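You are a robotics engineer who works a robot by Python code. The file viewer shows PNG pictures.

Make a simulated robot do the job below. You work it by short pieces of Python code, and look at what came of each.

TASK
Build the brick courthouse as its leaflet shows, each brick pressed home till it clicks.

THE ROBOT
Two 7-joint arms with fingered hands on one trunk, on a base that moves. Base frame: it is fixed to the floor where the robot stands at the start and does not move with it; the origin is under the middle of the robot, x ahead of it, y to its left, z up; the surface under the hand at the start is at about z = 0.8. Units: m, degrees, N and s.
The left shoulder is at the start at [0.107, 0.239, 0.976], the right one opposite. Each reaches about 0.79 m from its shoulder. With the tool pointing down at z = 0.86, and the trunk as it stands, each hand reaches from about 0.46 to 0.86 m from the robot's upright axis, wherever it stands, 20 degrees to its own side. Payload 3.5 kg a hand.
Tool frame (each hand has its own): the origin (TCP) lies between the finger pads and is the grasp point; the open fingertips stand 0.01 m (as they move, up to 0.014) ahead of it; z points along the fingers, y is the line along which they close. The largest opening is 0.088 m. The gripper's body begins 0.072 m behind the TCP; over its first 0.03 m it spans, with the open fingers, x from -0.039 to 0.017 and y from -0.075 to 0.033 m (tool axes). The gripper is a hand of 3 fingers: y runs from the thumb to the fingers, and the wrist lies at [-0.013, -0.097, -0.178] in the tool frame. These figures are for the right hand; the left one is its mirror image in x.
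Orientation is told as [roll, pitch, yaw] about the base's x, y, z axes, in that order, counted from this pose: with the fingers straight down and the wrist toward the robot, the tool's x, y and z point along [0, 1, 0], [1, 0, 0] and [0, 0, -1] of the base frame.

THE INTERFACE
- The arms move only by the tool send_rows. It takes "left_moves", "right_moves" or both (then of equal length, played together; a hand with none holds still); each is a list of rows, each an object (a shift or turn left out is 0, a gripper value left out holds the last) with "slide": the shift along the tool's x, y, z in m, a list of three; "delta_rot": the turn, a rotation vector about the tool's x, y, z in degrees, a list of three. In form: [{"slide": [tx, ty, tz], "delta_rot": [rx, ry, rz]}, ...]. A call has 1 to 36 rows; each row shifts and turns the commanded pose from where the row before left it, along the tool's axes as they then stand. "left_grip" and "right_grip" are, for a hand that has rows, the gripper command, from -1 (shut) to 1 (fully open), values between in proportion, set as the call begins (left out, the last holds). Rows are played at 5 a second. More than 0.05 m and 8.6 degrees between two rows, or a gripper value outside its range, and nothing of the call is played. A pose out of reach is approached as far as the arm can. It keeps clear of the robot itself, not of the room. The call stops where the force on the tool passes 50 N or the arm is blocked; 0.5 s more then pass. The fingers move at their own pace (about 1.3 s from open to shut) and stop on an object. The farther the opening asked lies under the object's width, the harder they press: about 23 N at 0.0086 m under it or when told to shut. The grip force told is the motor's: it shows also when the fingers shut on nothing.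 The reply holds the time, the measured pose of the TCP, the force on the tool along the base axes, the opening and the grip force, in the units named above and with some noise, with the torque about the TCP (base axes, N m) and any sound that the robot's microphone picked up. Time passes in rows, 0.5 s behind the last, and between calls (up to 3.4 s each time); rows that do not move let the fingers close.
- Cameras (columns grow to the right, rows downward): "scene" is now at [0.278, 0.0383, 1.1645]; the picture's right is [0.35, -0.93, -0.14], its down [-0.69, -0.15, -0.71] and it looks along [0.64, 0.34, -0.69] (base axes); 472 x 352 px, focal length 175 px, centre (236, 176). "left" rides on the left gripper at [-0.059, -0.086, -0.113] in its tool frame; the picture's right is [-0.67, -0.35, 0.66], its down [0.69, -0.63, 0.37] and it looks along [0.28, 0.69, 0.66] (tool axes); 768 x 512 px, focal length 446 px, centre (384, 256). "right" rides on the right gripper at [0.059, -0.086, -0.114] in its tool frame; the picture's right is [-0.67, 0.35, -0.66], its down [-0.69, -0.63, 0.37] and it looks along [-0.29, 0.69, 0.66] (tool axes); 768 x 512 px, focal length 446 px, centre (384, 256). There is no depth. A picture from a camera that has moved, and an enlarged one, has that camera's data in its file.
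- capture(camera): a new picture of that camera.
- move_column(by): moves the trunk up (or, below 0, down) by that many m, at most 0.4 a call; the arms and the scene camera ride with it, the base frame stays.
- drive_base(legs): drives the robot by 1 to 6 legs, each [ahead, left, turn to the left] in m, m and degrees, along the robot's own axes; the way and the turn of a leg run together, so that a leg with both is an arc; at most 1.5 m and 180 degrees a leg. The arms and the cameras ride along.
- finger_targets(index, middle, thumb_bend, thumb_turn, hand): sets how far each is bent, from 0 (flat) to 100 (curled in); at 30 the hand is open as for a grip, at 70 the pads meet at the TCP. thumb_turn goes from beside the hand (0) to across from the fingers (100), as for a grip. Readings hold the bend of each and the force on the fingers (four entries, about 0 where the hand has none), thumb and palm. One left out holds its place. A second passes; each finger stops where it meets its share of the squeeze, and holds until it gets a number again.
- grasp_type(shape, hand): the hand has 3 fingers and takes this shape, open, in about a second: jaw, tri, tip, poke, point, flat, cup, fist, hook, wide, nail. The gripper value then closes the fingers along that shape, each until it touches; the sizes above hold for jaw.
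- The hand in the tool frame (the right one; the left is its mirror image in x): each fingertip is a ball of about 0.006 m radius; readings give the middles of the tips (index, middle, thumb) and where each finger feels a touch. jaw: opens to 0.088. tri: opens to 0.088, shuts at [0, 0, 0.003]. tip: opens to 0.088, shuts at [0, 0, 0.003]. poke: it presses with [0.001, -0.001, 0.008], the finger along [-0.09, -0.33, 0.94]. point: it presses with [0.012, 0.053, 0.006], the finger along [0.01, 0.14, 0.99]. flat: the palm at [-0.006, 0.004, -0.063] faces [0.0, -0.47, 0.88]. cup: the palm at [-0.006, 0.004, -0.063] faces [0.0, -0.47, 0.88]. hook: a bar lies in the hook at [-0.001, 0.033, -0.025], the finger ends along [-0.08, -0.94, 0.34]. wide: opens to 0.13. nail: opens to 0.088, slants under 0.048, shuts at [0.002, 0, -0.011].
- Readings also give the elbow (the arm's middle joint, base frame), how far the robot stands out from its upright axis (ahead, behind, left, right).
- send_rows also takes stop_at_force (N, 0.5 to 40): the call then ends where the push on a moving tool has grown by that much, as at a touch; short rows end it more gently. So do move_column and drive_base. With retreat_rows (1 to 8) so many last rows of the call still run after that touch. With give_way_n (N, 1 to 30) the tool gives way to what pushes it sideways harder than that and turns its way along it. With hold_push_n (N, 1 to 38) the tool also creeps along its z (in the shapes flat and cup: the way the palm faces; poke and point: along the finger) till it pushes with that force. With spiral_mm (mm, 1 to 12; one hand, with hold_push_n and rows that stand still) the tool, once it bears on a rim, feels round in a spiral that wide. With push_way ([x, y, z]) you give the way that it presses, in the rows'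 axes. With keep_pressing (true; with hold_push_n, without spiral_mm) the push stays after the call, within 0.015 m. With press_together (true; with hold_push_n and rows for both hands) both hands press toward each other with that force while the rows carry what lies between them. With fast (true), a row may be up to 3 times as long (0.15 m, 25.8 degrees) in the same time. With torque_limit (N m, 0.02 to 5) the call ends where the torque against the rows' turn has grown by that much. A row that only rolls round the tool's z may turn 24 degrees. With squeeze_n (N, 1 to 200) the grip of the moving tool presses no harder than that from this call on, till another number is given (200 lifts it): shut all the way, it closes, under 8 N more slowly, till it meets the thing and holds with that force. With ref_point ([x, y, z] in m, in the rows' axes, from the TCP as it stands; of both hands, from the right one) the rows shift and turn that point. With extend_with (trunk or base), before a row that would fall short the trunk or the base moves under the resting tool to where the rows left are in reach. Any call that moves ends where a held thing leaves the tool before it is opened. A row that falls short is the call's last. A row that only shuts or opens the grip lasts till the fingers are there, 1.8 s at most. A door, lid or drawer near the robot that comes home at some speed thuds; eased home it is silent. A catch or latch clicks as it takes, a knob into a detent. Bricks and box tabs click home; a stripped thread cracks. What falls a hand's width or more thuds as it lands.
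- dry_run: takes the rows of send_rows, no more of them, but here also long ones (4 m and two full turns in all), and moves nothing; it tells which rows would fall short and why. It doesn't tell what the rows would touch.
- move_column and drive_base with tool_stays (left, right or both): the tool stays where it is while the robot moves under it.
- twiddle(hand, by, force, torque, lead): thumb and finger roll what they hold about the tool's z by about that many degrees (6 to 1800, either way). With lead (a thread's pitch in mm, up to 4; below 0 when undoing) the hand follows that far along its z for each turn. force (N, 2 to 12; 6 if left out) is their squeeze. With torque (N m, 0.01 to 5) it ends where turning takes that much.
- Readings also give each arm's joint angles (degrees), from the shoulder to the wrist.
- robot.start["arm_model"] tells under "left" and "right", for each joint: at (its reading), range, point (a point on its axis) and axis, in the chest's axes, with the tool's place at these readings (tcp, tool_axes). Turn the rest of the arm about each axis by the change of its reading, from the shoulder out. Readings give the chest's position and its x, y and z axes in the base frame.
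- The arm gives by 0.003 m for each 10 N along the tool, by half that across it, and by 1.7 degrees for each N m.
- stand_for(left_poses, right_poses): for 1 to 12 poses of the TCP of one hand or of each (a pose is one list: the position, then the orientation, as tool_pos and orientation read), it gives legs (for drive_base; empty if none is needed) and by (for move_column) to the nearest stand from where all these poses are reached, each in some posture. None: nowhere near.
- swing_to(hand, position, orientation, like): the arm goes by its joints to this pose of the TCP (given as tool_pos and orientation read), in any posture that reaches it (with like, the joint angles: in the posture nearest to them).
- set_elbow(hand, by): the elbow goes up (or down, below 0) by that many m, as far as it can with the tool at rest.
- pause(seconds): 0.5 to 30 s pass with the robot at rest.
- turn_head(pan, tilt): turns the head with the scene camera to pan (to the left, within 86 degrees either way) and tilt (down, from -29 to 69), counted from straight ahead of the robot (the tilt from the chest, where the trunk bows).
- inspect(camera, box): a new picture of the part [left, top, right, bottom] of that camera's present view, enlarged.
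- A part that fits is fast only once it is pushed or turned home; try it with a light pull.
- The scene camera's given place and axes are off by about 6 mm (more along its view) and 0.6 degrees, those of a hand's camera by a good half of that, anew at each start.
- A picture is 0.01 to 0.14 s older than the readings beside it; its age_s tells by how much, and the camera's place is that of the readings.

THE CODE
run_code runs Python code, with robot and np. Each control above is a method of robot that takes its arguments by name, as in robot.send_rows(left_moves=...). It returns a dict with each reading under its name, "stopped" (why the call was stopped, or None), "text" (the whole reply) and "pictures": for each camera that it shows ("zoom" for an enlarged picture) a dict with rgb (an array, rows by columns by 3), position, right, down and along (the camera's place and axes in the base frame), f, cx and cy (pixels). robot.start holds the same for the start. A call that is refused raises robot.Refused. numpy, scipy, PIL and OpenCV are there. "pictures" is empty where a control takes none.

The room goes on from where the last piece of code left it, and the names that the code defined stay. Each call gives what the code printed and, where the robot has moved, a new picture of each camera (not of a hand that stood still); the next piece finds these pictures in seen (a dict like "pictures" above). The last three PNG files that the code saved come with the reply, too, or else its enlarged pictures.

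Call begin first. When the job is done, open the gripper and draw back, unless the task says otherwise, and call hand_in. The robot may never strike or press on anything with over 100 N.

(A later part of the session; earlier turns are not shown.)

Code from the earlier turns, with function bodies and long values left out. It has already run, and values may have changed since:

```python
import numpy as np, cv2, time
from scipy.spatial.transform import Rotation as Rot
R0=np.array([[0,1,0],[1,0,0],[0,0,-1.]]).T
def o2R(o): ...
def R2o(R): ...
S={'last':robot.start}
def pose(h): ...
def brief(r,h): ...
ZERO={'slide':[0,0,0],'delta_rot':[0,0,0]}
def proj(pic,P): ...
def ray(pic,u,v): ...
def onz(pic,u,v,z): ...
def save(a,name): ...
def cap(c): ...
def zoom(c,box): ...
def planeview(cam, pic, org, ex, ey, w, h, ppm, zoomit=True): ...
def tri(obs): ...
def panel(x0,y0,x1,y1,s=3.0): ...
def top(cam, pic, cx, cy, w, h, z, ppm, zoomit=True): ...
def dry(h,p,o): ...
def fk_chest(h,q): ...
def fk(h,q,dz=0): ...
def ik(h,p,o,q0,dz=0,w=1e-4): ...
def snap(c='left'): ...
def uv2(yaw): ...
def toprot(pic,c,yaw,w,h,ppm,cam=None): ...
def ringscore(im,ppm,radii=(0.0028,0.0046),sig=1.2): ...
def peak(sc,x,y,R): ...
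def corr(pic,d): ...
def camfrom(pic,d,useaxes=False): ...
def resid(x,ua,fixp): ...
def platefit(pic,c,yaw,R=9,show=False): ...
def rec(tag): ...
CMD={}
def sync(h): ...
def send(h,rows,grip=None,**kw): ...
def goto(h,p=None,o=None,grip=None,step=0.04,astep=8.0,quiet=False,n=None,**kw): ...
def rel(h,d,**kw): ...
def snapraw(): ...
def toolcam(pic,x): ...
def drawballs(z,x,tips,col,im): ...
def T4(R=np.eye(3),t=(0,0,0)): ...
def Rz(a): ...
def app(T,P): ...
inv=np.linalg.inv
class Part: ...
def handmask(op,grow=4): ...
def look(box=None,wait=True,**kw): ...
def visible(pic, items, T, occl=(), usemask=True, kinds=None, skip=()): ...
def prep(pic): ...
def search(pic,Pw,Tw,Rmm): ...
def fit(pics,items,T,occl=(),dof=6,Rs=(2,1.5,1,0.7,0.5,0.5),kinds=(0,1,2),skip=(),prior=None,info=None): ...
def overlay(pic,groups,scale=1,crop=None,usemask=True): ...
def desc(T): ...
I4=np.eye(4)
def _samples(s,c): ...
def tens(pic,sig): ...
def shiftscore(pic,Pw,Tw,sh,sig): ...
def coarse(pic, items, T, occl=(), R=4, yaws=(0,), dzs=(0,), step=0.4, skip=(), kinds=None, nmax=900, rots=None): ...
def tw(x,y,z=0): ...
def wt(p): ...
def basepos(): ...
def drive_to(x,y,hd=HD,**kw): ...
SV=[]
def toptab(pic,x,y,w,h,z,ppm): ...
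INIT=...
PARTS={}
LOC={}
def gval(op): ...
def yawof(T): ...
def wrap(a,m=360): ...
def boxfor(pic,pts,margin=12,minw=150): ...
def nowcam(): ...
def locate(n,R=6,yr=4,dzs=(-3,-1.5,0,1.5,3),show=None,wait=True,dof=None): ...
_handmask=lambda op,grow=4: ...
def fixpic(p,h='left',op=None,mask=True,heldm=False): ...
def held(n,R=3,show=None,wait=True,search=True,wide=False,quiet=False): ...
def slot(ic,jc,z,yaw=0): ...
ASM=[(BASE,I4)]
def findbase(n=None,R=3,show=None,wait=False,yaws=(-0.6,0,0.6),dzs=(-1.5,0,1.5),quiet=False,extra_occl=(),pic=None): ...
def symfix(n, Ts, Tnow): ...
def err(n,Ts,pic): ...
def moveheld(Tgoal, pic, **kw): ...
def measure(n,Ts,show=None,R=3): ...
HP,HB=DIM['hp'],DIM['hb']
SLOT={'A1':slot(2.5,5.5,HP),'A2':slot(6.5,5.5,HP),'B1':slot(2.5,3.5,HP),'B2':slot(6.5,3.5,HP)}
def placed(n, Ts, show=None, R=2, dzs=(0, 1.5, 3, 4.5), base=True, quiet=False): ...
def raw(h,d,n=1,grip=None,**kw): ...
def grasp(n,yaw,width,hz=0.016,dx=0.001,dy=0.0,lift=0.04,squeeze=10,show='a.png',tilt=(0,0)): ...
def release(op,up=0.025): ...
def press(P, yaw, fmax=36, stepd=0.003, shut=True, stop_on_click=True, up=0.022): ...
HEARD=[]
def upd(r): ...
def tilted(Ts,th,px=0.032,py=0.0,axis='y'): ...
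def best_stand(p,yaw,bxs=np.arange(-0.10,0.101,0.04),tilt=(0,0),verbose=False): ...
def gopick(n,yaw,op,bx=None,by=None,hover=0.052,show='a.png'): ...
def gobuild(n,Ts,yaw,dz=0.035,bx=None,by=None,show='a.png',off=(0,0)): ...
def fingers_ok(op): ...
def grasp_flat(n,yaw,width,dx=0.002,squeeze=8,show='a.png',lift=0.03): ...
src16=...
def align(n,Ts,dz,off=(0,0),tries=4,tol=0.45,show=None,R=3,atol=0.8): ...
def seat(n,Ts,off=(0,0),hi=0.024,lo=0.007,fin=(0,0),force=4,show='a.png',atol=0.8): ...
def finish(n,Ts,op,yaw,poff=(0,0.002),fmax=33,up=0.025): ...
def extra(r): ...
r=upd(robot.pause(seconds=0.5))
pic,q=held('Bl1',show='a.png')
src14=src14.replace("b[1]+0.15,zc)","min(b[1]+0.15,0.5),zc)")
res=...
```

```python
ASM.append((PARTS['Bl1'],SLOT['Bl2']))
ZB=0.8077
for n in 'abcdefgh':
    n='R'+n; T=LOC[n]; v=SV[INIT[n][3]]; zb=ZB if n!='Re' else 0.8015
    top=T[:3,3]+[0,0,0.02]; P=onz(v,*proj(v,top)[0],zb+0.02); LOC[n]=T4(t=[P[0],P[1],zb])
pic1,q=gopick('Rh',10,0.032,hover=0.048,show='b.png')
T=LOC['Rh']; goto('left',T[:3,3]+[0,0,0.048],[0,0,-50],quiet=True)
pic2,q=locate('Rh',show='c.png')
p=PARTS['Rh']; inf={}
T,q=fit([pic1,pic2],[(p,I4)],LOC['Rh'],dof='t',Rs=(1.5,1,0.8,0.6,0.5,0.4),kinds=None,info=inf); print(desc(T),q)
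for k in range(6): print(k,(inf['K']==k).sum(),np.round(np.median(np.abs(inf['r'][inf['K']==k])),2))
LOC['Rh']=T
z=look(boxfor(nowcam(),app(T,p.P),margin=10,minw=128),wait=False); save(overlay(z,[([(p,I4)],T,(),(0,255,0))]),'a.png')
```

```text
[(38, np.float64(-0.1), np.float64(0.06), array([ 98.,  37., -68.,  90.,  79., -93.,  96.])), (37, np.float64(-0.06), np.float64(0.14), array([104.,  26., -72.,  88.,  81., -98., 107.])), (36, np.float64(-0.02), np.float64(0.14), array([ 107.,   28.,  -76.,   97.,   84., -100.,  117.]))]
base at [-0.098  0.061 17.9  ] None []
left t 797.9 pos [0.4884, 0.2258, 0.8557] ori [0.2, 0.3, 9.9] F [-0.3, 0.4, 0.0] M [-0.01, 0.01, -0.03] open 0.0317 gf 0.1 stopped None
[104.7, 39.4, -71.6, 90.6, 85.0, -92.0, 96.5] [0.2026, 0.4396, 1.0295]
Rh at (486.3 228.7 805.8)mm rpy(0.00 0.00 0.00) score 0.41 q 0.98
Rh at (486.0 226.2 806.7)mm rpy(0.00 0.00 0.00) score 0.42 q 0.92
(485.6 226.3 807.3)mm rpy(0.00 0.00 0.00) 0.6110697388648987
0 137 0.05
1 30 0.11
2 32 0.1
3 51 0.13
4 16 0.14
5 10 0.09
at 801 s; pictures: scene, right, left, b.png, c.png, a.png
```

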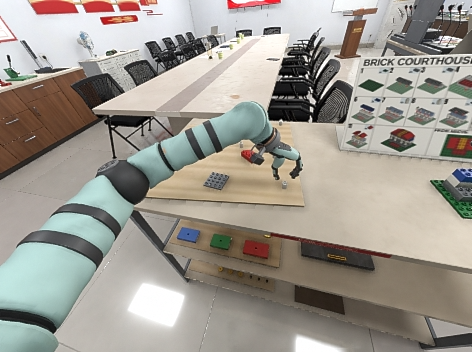

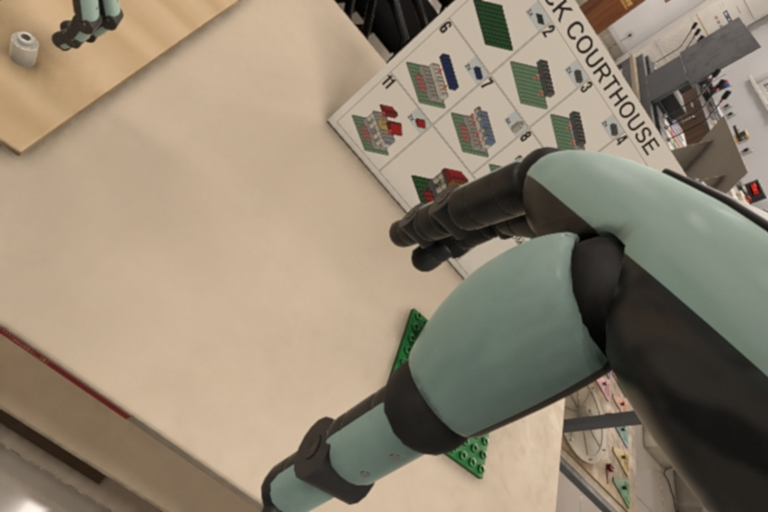

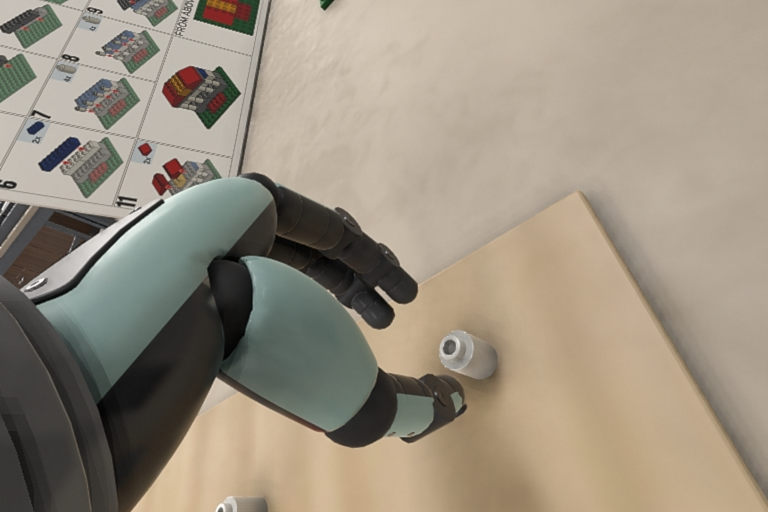

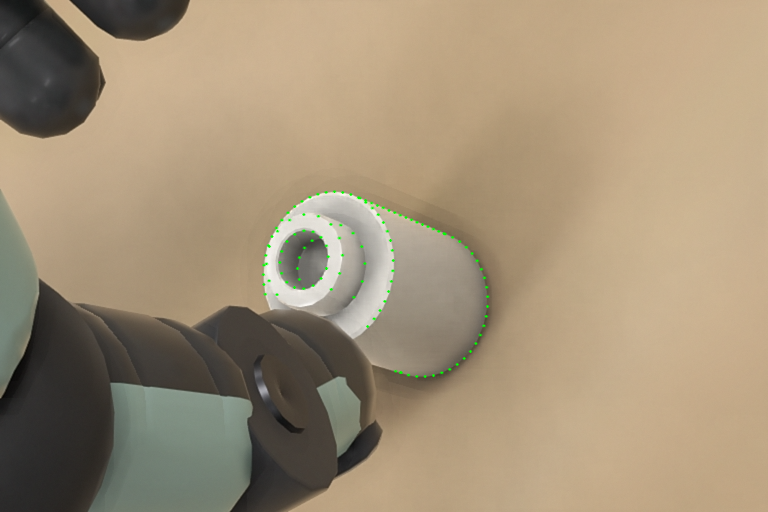

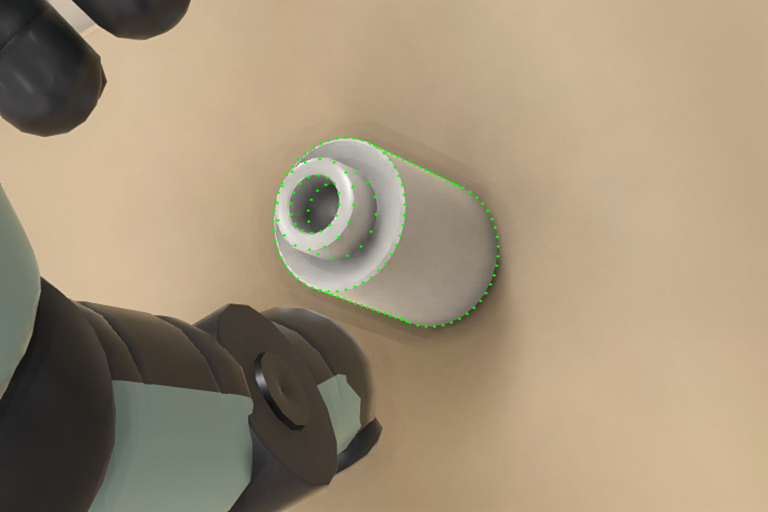

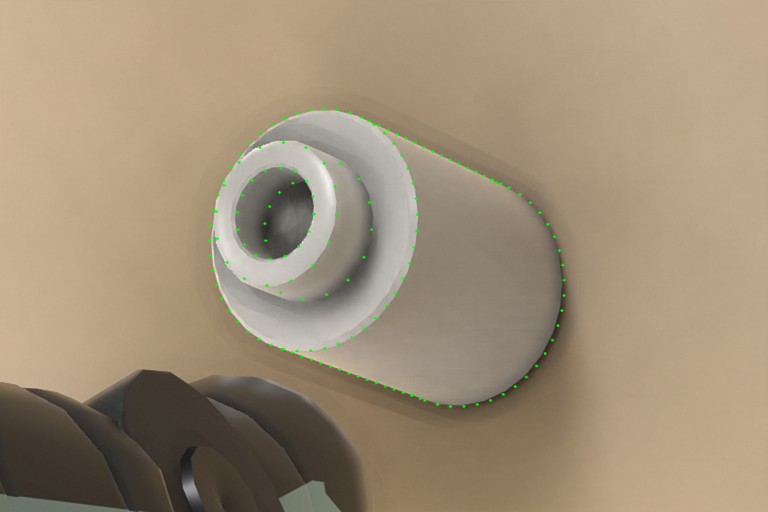

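```python
src17=r'''
def grasp_round(n,yaw,hz=0.017,dx=0.0018,squeeze=6,show='a.png',lift=0.035):
    T=LOC[n]; R=o2R([0,0,yaw]); p=T[:3,3]+[0,0,hz]-R[:,0]*dx
    goto('left',np.r_[p[:2],max(CMD['left'][0][2],p[2]+0.02)],R,quiet=True)
    r=goto('left',p,R,step=0.008,stop_at_force=3,quiet=True)
    if r['stopped']: brief(r,'left'); return False
    pic,q=locate(n,R=2,dzs=(0,),dof=2); T=LOC[n]; p2=T[:3,3]+[0,0,hz]-R[:,0]*dx; d=p2-CMD['left'][0]
    if q>0.7 and 0.0006<np.linalg.norm(d[:2])<0.004: goto('left',p2,R,quiet=True)
    r=send('left',[ZERO]*3,gval(0.018),squeeze_n=3)
    r=send('left',[ZERO]*4,gval(0.004),squeeze_n=3); r=send('left',[ZERO]*3,-1,squeeze_n=squeeze)
    brief(r,'left'); print(r['left_fingertips'],r['left_finger forces'],r.get('left_touch'))
    S['H']=inv(T4(pose('left')[1],CMD['left'][0]))@T
    r=rel('left',[0,0,0.006],step=0.003,quiet=True); held(n)
    if S['hq']>0.7: r=rel('left',[0,0,lift],step=0.012,quiet=True)
    held(n,show=show); return S['hq']>0.7
def sideview(P,name,w=72,dy=-6):
    sc=cap('scene'); uv=proj(sc,P)[0]; h=w*352/472
    z=zoom('scene',[uv[0]-w/2,uv[1]-h/2+dy,uv[0]+w/2,uv[1]+h/2+dy]); save(cv2.resize(z['rgb'],None,fx=1.6,fy=1.6,interpolation=cv2.INTER_CUBIC),name); return z
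'''
open('lib16.py','w').write(src17); exec(src17)
locate('Rh',R=2)
ok=grasp_round('Rh',-50)
sideview(CMD['left'][0],'b.png',w=60)
```

```text
Rh at (486.0 226.2 806.6)mm rpy(0.00 0.00 0.00) score 0.44 q 0.91
Rh at (486.5 226.3 806.6)mm rpy(0.00 0.00 0.00) score 0.39 q 0.92
left t 808.4 pos [0.4862, 0.2257, 0.8241] ori [-0.2, 0.0, -49.9] F [-0.6, 0.4, 1.2] M [-0.02, -0.01, 0.03] open 0.0109 gf 5.5 stopped None
[[-0.0053, 0.011, 0.0031], [0.0102, 0.0089, 0.003], [0.0002, -0.0125, 0.0016]] [1.8, 2.8, 0.0, 0.0, 4.7, 0.1] [[-0.003, 0.0068, 0.0031], [0.0067, 0.0057, 0.0034], [-0.0012, -0.0072, 0.0023]]
Rh held (0.6 1.7 -15.7)mm rpy(-0.40 -0.77 49.90) score 0.37 q 0.94 n 87
Rh held (0.6 1.5 -16.0)mm rpy(-0.78 -0.48 49.90) score 0.34 q 0.79 n 86
at 811 s; pictures: scene, left, a.png, b.png
```

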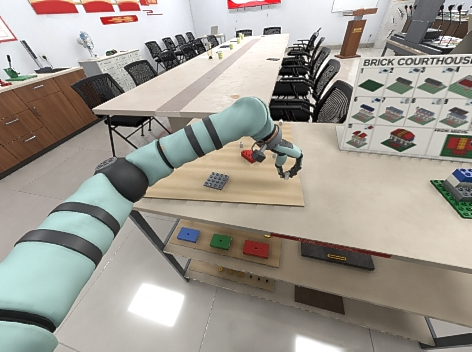

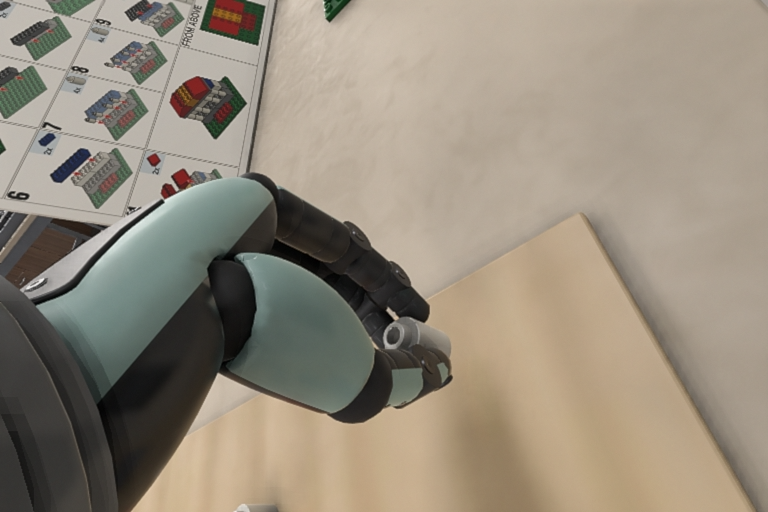

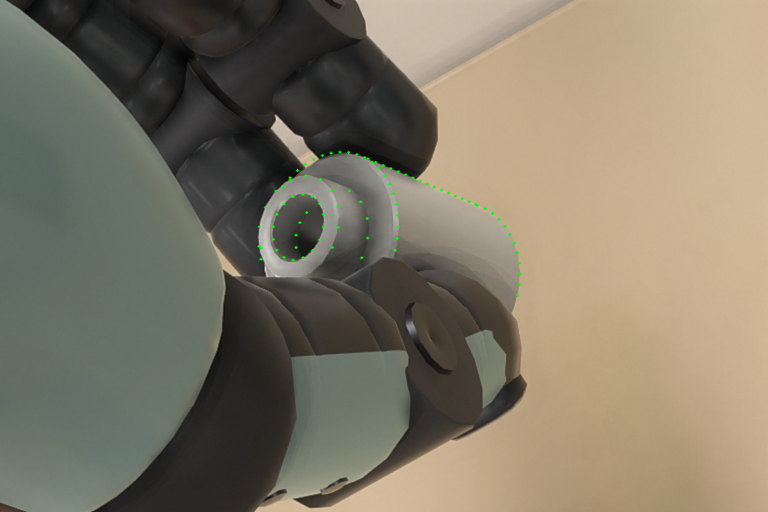

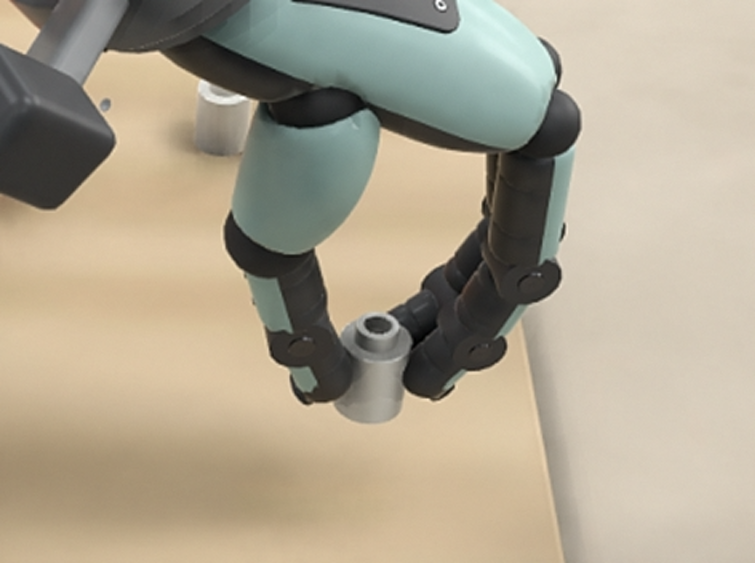

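```python
for k,i in enumerate((1,3,6,8)):
    SLOT['L%d'%i]=slot(i,3,HP+HB); SLOT['U%d'%i]=slot(i,3,HP+2*HB)
gobuild('Rh',SLOT['L1'],-67,dz=0.05,show='b.png',bx=0.02,by=-0.47)
sideview(CMD['left'][0]-[0,0,0.03],'c.png',w=90,dy=0)
```

```text
base at [ 0.015 -0.464 18.   ] None []
left t 820.9 pos [0.6506, -0.1804, 0.8939] ori [-0.1, -0.1, -67.3] F [0.5, -1.3, 0.3] M [0.03, 0.02, 0.01] open 0.0097 gf 6.0 stopped None
[86.2, 58.9, -46.4, 99.9, 129.5, -87.3, -1.7] [0.3914, 0.0658, 0.9913]
Rh held (0.5 1.5 -16.2)mm rpy(-0.12 0.09 49.90) score 0.35 q 0.79 n 85
base (682.4 -223.2 799.7)mm rpy(0.05 -0.03 -66.99) score 0.64 q 0.79 n 2107
(array([ 2.9062, -1.4228, 52.0874]), array([-0.2032, -0.1435,  0.0001]))
at 821 s; pictures: scene, right, left, b.png, c.png
```

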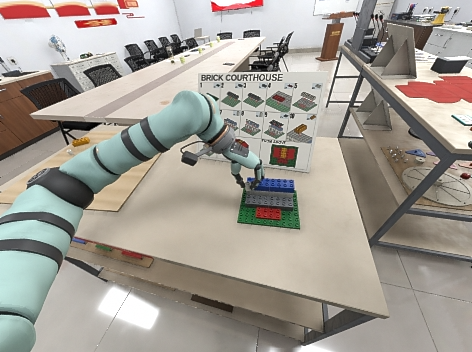

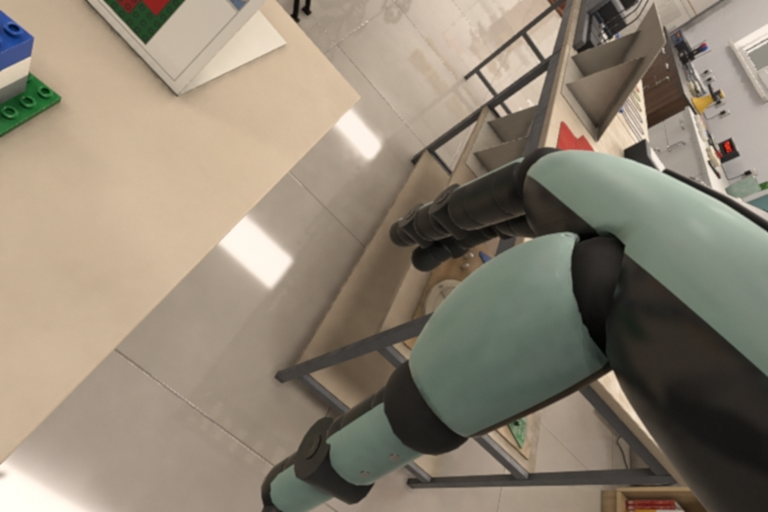

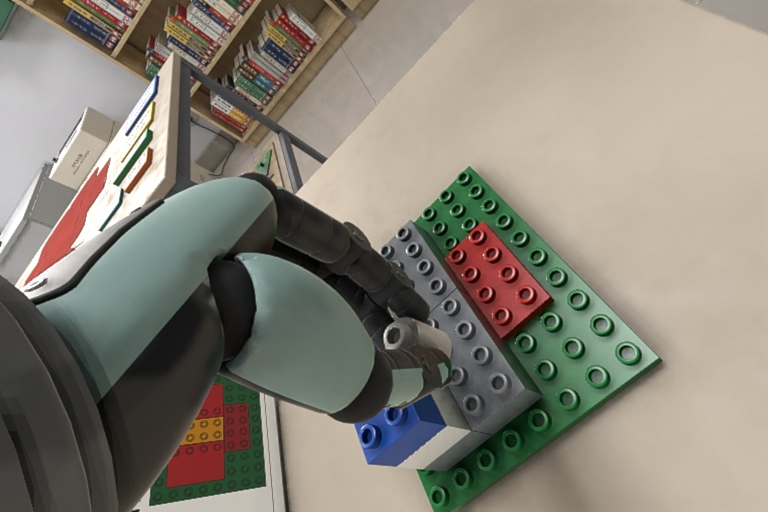

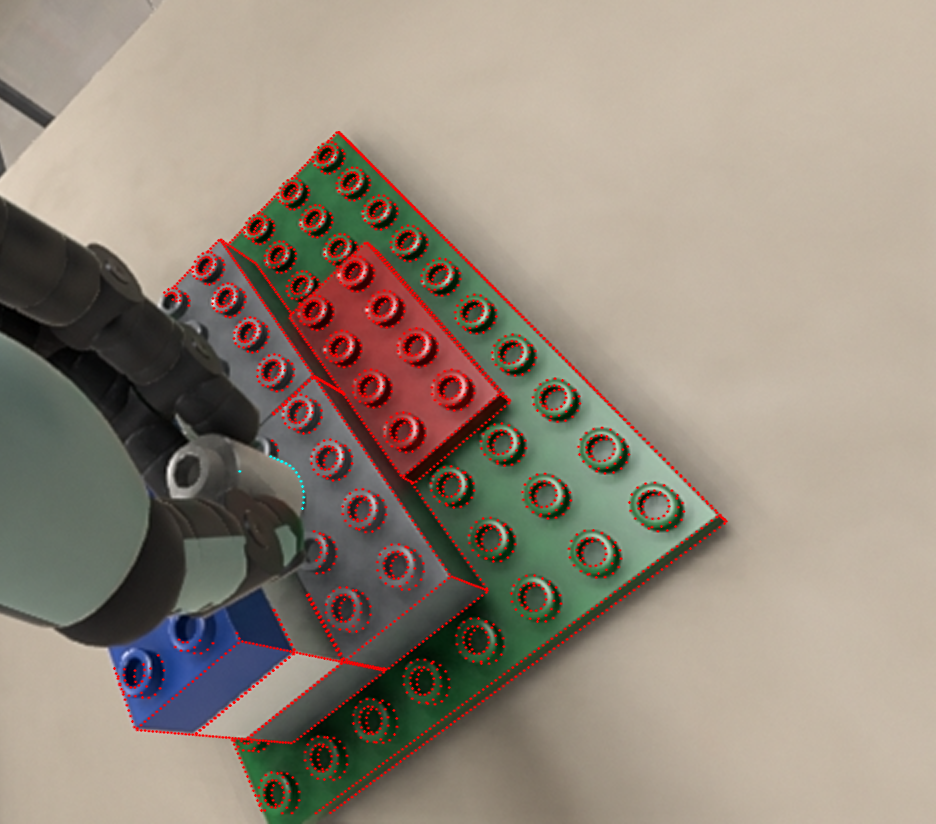

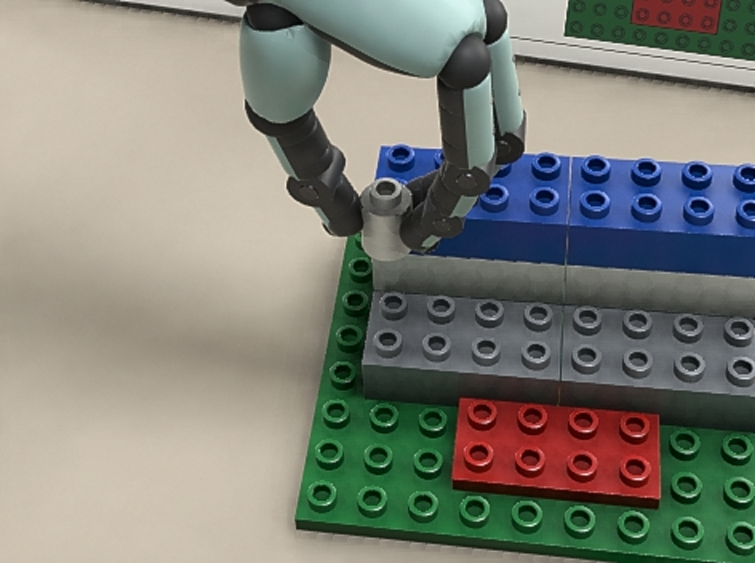

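```python
src16=src16.replace("r=moveheld(S['TB']@Tgo,pic,step=0.015)","r=moveheld(S['TB']@Tgo,pic,step=0.015,**({'stop_at_force':4} if abs(d[2])>5 else {}))\n            if r['stopped']: print('bumped on the way',r['left_ft_force'])")
open('lib15.py','w').write(src16); exec(src16)
ok=align('Rh',SLOT['L1'],0.045,tol=1,atol=2.5,tries=2)
res=seat('Rh',SLOT['L1'],force=3,atol=1.5,lo=0.008)
sideview(CMD['left'][0],'c.png',w=80,dy=0)
```

```text
err mm [ 2.87 -1.51 52.27] deg [-0.19 -0.17  0.  ] q 0.83 0.80 F [0.14, -0.11, 0.01] H (0.5 1.4 -16.2)mm rpy(-0.14 0.07 49.90)
  err mm [ 0.05  0.04 45.29] deg [-0.25 -0.1   0.  ] q 0.84 0.79 F [-0.02, 0.24, -0.09] H (0.6 1.5 -16.3)mm rpy(-0.17 0.09 49.90)
  err mm [ 0.03 -0.02 45.34] deg [-0.23 -0.15  0.  ] q 0.86 0.78 F [-0.36, 0.15, -0.25] H (0.5 1.5 -16.2)mm rpy(-0.18 0.05 49.90)
  err mm [ 0.58 -0.47  7.71] deg [-0.7  0.1  0. ] q 0.82 0.78 F [0.21, -0.03, -0.02] H (0.7 1.5 -16.5)mm rpy(-0.26 0.48 49.90)
  err mm [ 0.07 -0.32  8.19] deg [-0.22  0.18  0.  ] q 0.84 0.78 F [0.03, -0.45, -0.03] H (0.7 1.5 -16.5)mm rpy(-0.26 0.45 49.90)
  err mm [0.03 0.35 3.2 ] deg [ 0.22 -0.84 -0.  ] q 0.87 0.77 F [-0.33, 0.43, 1.97] H (0.6 1.5 -16.0)mm rpy(-0.75 -0.54 49.91)
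at 830 s; pictures: scene, left, a.png, c.png
```

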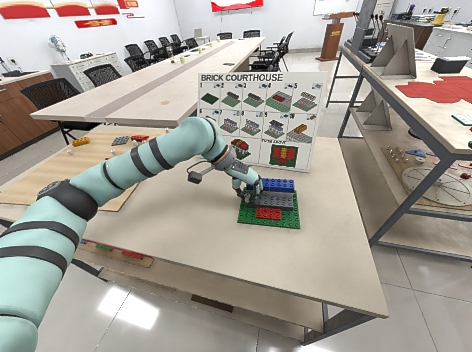

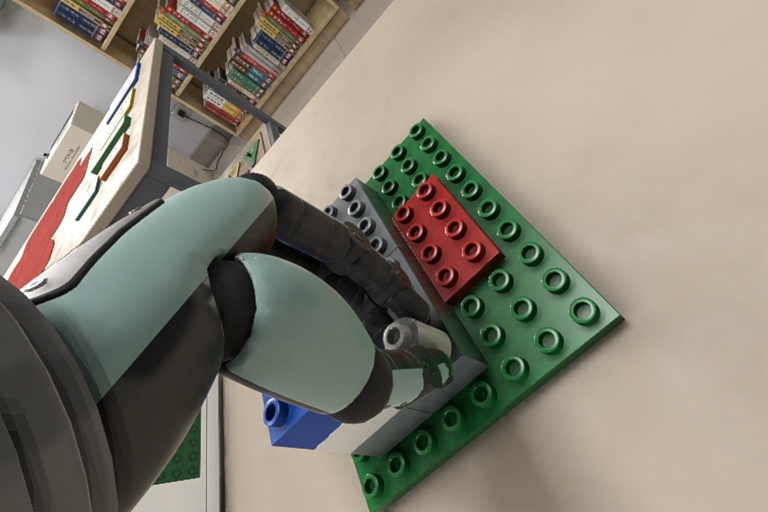

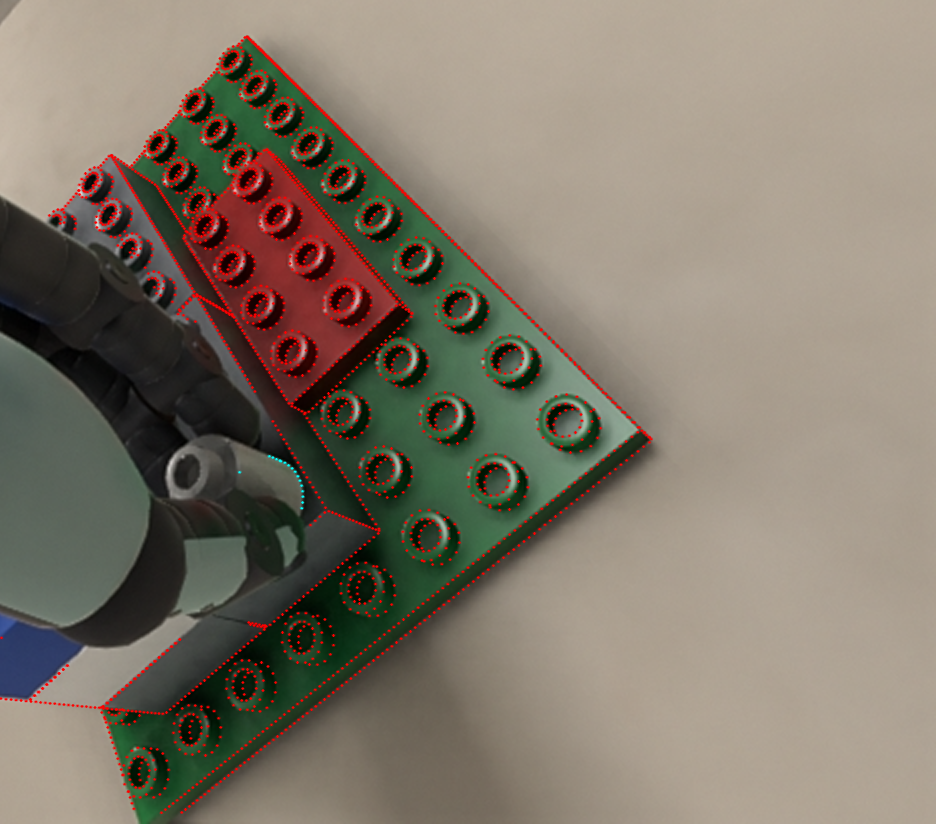

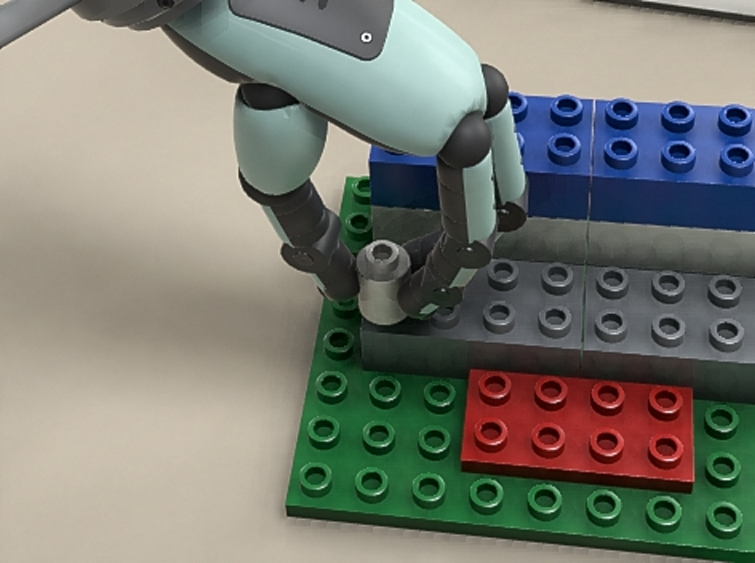

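```python
r=send('left',[ZERO]*3,-1,squeeze_n=10)
DOWN=0
for k in range(10):
    r=raw('left',[0,0,-0.001]); DOWN+=0.001; h=r.get('heard')
    pic,e,a,Tg=measure('Rh',SLOT['L1'])
    if h or S['last'].get('heard') or e[2]<0.4 or S['H'][2,3]<0.0138 or r['left_ft_force'][2]>12: break
print(DOWN)
sideview(CMD['left'][0],'c.png',w=80,dy=0)
```

```text
err mm [0.12 0.56 3.48] deg [ 0.68 -1.47 -0.01] q 0.87 0.77 F [0.5, -0.46, 3.39] H (0.7 2.0 -15.3)mm rpy(-0.92 -1.23 49.91)
  err mm [0.06 0.55 3.56] deg [ 0.67 -1.5  -0.01] q 0.84 0.77 F [0.62, 0.0, 3.13] H (0.7 2.0 -15.2)mm rpy(-0.94 -1.26 49.91)
  err mm [0.1  0.57 3.52] deg [ 0.74 -1.67 -0.01] q 0.83 0.76 F [-0.09, 0.41, 5.45] H (0.4 2.1 -14.9)mm rpy(-1.06 -1.39 49.92)
  err mm [0.03 0.56 3.45] deg [ 0.86 -3.19 -0.04] q 0.85 0.78 F [0.51, 0.59, 7.67] H (0.6 2.0 -14.5)mm rpy(-2.15 -2.41 49.96)
  err mm [0.1  0.62 3.32] deg [ 0.57 -3.61 -0.06] q 0.86 0.77 F [-0.26, 1.38, 7.95] H (0.5 2.0 -14.2)mm rpy(-2.69 -2.43 49.98)
  err mm [ 2.75  1.71 -3.04] deg [-2.52 -0.29  0.03] q 0.83 0.77 F [-0.14, 0.66, 2.79] H (2.4 2.9 -17.1)mm rpy(-2.15 1.92 50.00)
0.006
at 836 s; pictures: scene, left, c.png
```

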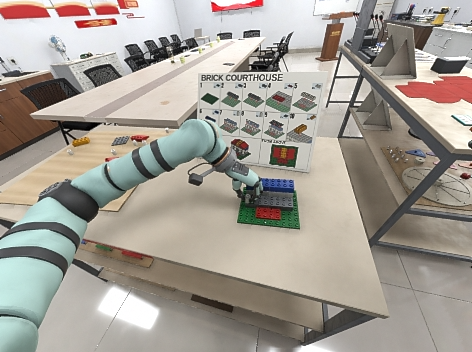

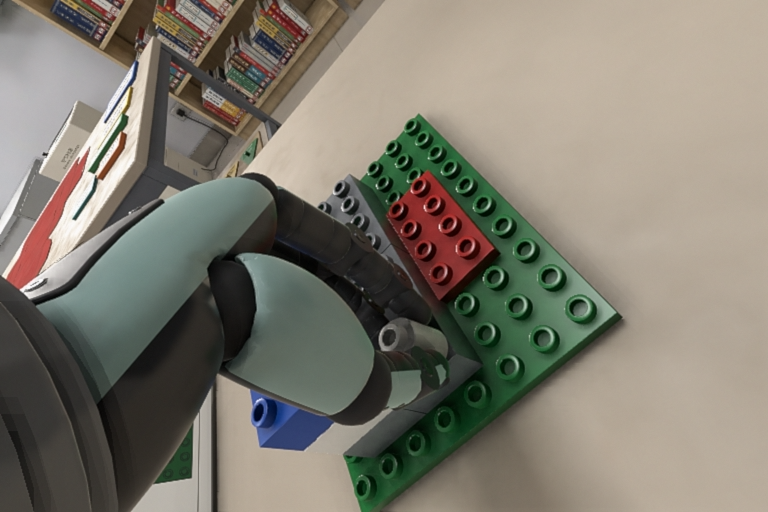

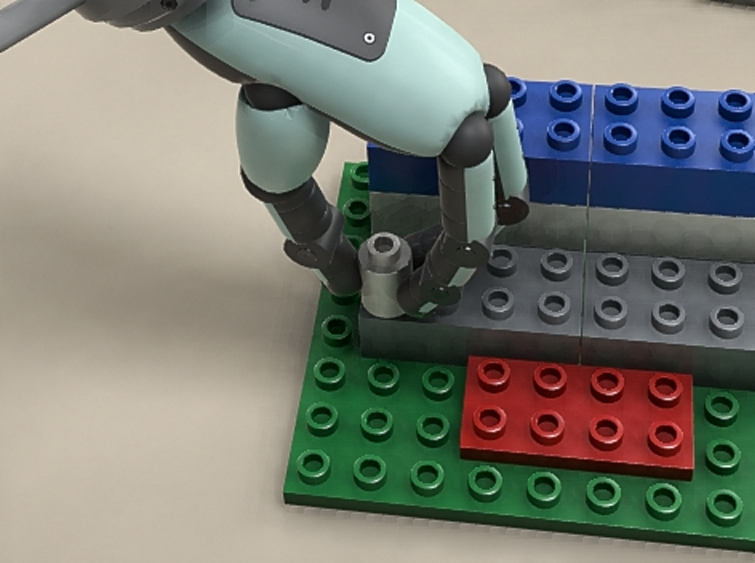

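```python
for k in range(5):
    r=raw('left',[0,0,-0.001]); DOWN+=0.001; h=r.get('heard'); r=upd(robot.pause(seconds=0.5)); print(r['left_mean force'],r['left_finger forces'],r.get('left_touch'))
    if h or r.get('heard') or r['left_mean force'][2]>11: break
print(DOWN)
S['H']=T4(S['H'][:3,:3],[0.002,0.0005,0.014])
pic,e,a,Tg=measure('Rh',SLOT['L1'])
sideview(CMD['left'][0],'c.png',w=80,dy=0)
```

```text
[-0.48, 0.54, 3.63] [3.9, 6.8, 0.1, 0.0, 8.2, 0.0] [[-0.0038, 0.0065, 0.0029], [0.0072, 0.0061, 0.0041], [0.0013, -0.0088, 0.0031]]
   HEARD 837.2 click
[0.58, -0.67, 5.3] [4.1, 7.0, 0.0, 0.1, 8.8, 0.0] [[-0.0027, 0.0062, 0.0033], [0.007, 0.006, 0.0035], [0.0004, -0.0073, 0.0014]]
0.008
  err mm [ 2.3   1.47 -2.81] deg [-1.29  0.17  0.01] q 0.87 0.78 F [0.47, -0.06, 5.24] H (2.0 2.8 -16.0)mm rpy(-0.97 1.33 50.12)
at 838 s; pictures: scene, c.png
```

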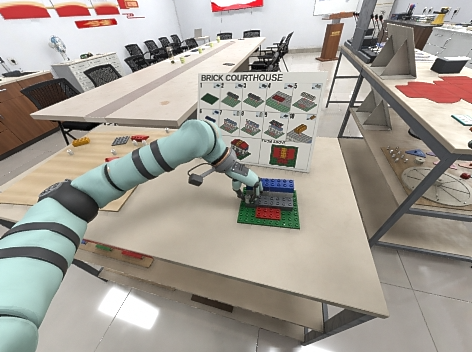

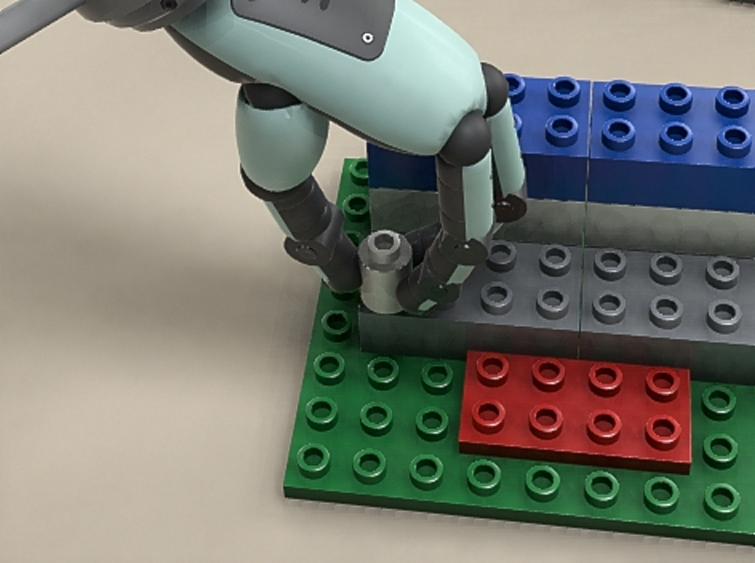

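```python
r=raw('left',[0,0,0.002]); print(r['left_ft_force'],r['left_fingertips'])
r=send('left',[ZERO]*4,gval(0.018)); r=upd(robot.pause(seconds=0.5)); print(r['left_opening'],r['left_fingertips'],r['left_finger forces'],r['left_mean force'])
sideview(CMD['left'][0],'c.png',w=80,dy=0)
r=raw('left',[0,0,0.028],n=6); r=send('left',[ZERO]*2,gval(0.03))
e,a,q=placed('Rh',SLOT['L1'],R=2,dzs=(0,1,2,3),show='a.png')
```

```text
[0.6, -0.8, 2.5] [[-0.0048, 0.0108, 0.0031], [0.0111, 0.0084, 0.0034], [0.0005, -0.0111, 0.0023]]
0.0173 [[-0.0044, 0.0137, 0.0029], [0.0097, 0.0128, 0.0027], [0.0004, -0.0146, 0.0015]] [1.3, 0.0, 0.0, 0.0, 0.1, 0.1] [-0.57, 0.39, 1.17]
Rh placed err mm [ 0.16  0.36 -0.21] deg [ 0.  0. -0.] q 0.80 n 99 base q 0.79
at 844 s; pictures: scene, left, c.png, a.png
```

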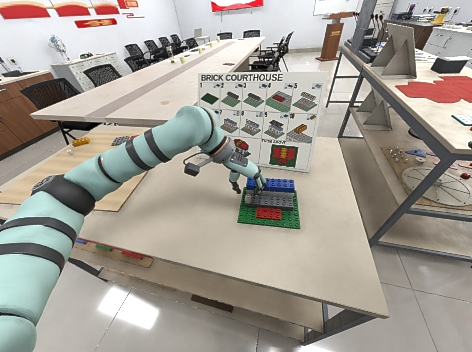

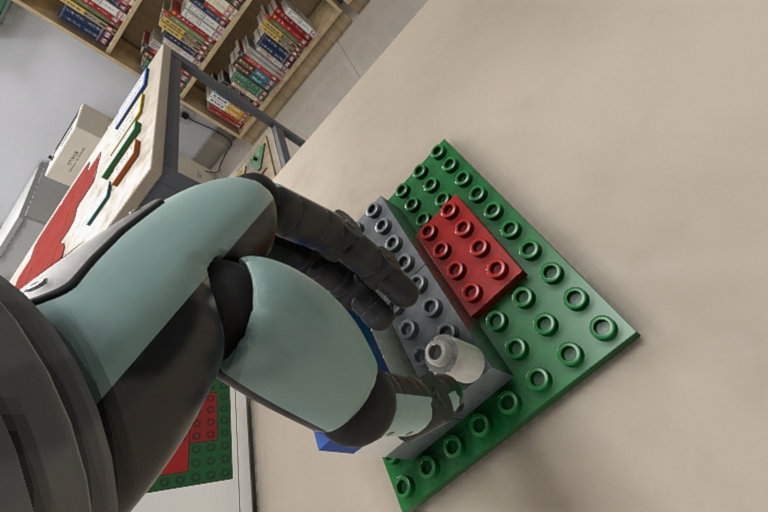

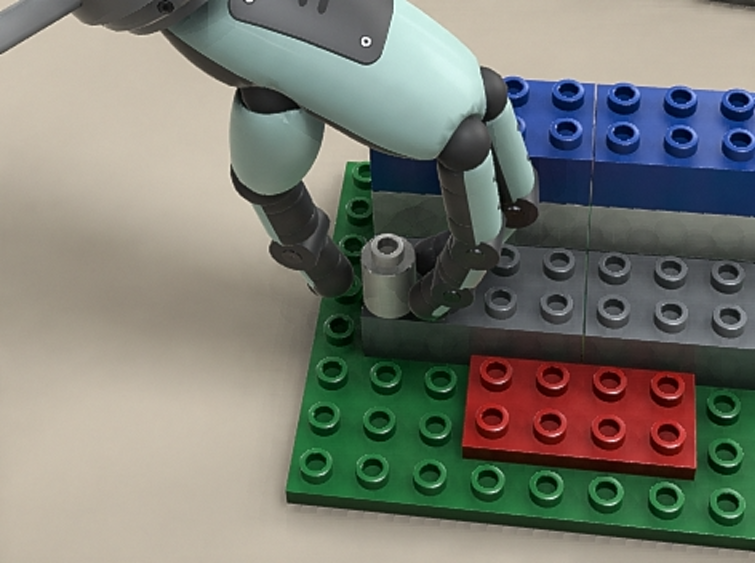

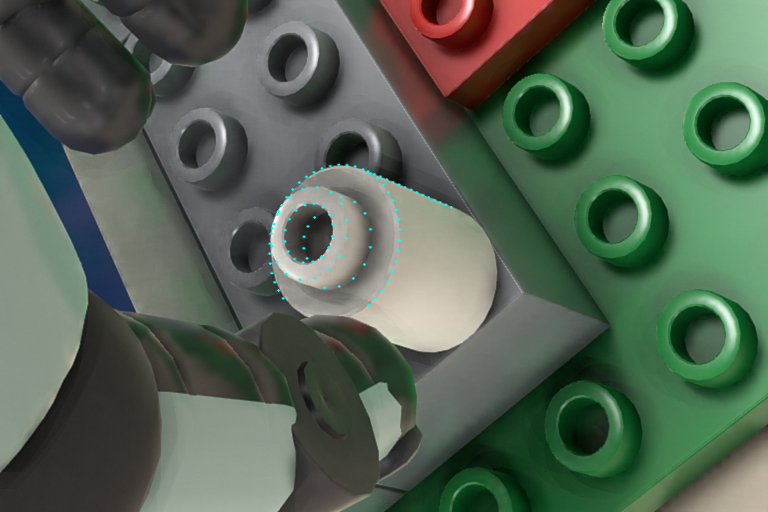

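```python
ASM.append((PARTS['Rh'],SLOT['L1']))
src18=r'''
_held_box=held if 'held_is_new' not in S else _held_box
S['held_is_new']=True
def held(n,R=3,show=None,wait=True,search=True,wide=False,quiet=False):
    p=PARTS[n]
    if p.kind!='round': return _held_box(n,R,show,wait,search,wide,quiet)
    if wait: upd(robot.pause(seconds=0.5))
    T=T4(pose('left')[1],CMD['left'][0])@S['H']
    pic=look(boxfor(nowcam(),app(T,p.P),margin=18,minw=150),wait=False,heldm=True)
    T=pic['Tt']@S['H']; ax=pic['Tt'][:3,:3]; c=app(T,[0,0,0.012]); best=None
    for b in (-4,0,4):
        for a in (-4,0,4):
            Rr=Rot.from_rotvec(np.radians(ax[:,1]*b+ax[:,0]*a)).as_matrix()
            Tx,s=coarse(pic,[(p,I4)],T4(Rr,c-Rr@c)@T,R=R,step=0.3); s-=0.004*(abs(a)+abs(b))/4
            if best is None or s>best[1]: best=(Tx,s)
    inf={}; T,q=fit(pic,[(p,I4)],best[0],dof='tilt',Rs=(0.8,0.6,0.5,0.4,0.3,0.3),kinds=None,info=inf,prior=(1.5,12))
    S['H']=inv(pic['Tt'])@T; S['hq']=q
    if not quiet or q<0.7: print(n,'held',desc(T4(R0)@S['H']),'score %.2f q %.2f n %d'%(best[1],q,inf['n']))
    if show: save(overlay(pic,[([(p,I4)],T,(),(0,255,0))]),show)
    return pic,q
def pick_round(n,yaw,bx=None,by=None):
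    pic,q=gopick(n,yaw,0.032,hover=0.05,show=None,bx=bx,by=by)
    if q<0.7 or not fingers_ok(0.032): save(pic['rgb'],'a.png'); return False
    goto('left',LOC[n][:3,3]+[0,0,0.044],[0,0,yaw],quiet=True)
    pic,q=locate(n,R=2,dzs=(0,)); T=LOC[n]; z=T[2,3]+0.0004
    P=onz(pic,*proj(pic,T[:3,3]+[0,0,0.015])[0],z+0.015); LOC[n]=T4(t=[P[0],P[1],z])
    return grasp_round(n,yaw,hz=0.0172,squeeze=7)
def push_round(n,Ts,squeeze=12,fmax=13,nmax=14):
    r=send('left',[ZERO]*3,-1,squeeze_n=squeeze); n0=len(HEARD); down=0; log=[]
    for k in range(nmax):
        r=raw('left',[0,0,-0.001]); down+=0.001; r=upd(robot.pause(seconds=0.5)); F=r['left_mean force']; log.append((round(F[2],1),round(float(np.hypot(F[0],F[1])),1)))
        if len(HEARD)>n0 or F[2]>fmax or np.hypot(F[0],F[1])>4.5: break
    print('push',log); return len(HEARD)>n0
def let_round(n,Ts,op=0.018):
    r=raw('left',[0,0,0.002])
    r=send('left',[ZERO]*4,gval(op)); r=upd(robot.pause(seconds=0.5)); print(r['left_opening'],r['left_finger forces'],r['left_mean force'])
    sideview(CMD['left'][0],'c.png',w=80,dy=0)
    r=raw('left',[0,0,0.03],n=8); r=send('left',[ZERO]*2,gval(0.034))
    return placed(n,Ts,R=2,dzs=(0,1,2,3),show='a.png')
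def place_round(n,key,by=-0.47):
    Ts=SLOT[key]; hi=0.047 if key[0]=='L' else 0.03
    gobuild(n,Ts,-67,dz=hi+0.003,show=None,bx=0.02,by=by)
    if S['bq']<0.6 or S['hq']<0.65: return False
    align(n,Ts,hi-0.003,tol=0.8,atol=2.5,tries=2)
    res=seat(n,Ts,force=3,atol=2.0,lo=0.008,show=None)
    if res is None or np.abs(res[0][:2]).max()>0.9 or res[0][2]>4.1: sideview(CMD['left'][0],'c.png',w=80,dy=0); return False
    if not push_round(n,Ts): sideview(CMD['left'][0],'c.png',w=80,dy=0); return False
    e,a,q=let_round(n,Ts); ASM.append((PARTS[n],Ts)); return True
'''
open('lib17.py','w').write(src18); exec(src18)
ok=pick_round('Rb',0); print(ok)
```

```text
[(37, np.float64(0.02), np.float64(0.03), array([ 90.,  49., -60.,  92.,  80., -82.,  70.])), (37, np.float64(0.1), np.float64(0.19), array([101.,  29., -70.,  94.,  79., -93.,  98.])), (37, np.float64(0.02), np.float64(-0.13), array([ 76.,  68., -49.,  94.,  88., -73.,  47.]))]
base at [ 0.021  0.028 18.   ] None []
left t 853.8 pos [0.6132, 0.3126, 0.8579] ori [-0.2, 0.0, 0.1] F [0.0, -0.3, 0.5] M [0.01, -0.01, -0.01] open 0.0325 gf 0.1 stopped None
[96.9, 51.3, -65.0, 92.6, 85.5, -80.9, 71.5] [0.2857, 0.501, 1.0144]
Rb at (611.6 312.6 806.2)mm rpy(0.00 0.00 0.00) score 0.45 q 0.96
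Rb at (612.2 313.0 806.6)mm rpy(0.00 0.00 0.00) score 0.44 q 0.96
Rb at (611.1 312.6 807.0)mm rpy(0.00 0.00 0.00) score 0.39 q 0.97
left t 862.2 pos [0.6118, 0.3123, 0.8229] ori [-0.2, 0.0, 0.1] F [0.7, -0.7, -0.1] M [0.0, 0.02, -0.02] open 0.0086 gf 6.7 stopped None
[[-0.0049, 0.0095, 0.0028], [0.0083, 0.0089, 0.004], [-0.0002, -0.0109, 0.0021]] [4.1, 3.7, 0.0, 0.1, 6.9, 0.0] [[-0.0028, 0.0068, 0.0036], [0.0066, 0.0062, 0.0041], [0.0, -0.0069, 0.0021]]
Rb held (1.3 2.3 -17.2)mm rpy(0.62 0.61 -0.10) score 0.38 q 0.98 n 88
Rb held (1.3 2.3 -17.2)mm rpy(0.64 0.67 -0.10) score 0.41 q 0.91 n 88
True
at 865 s; pictures: scene, right, left, a.png
```

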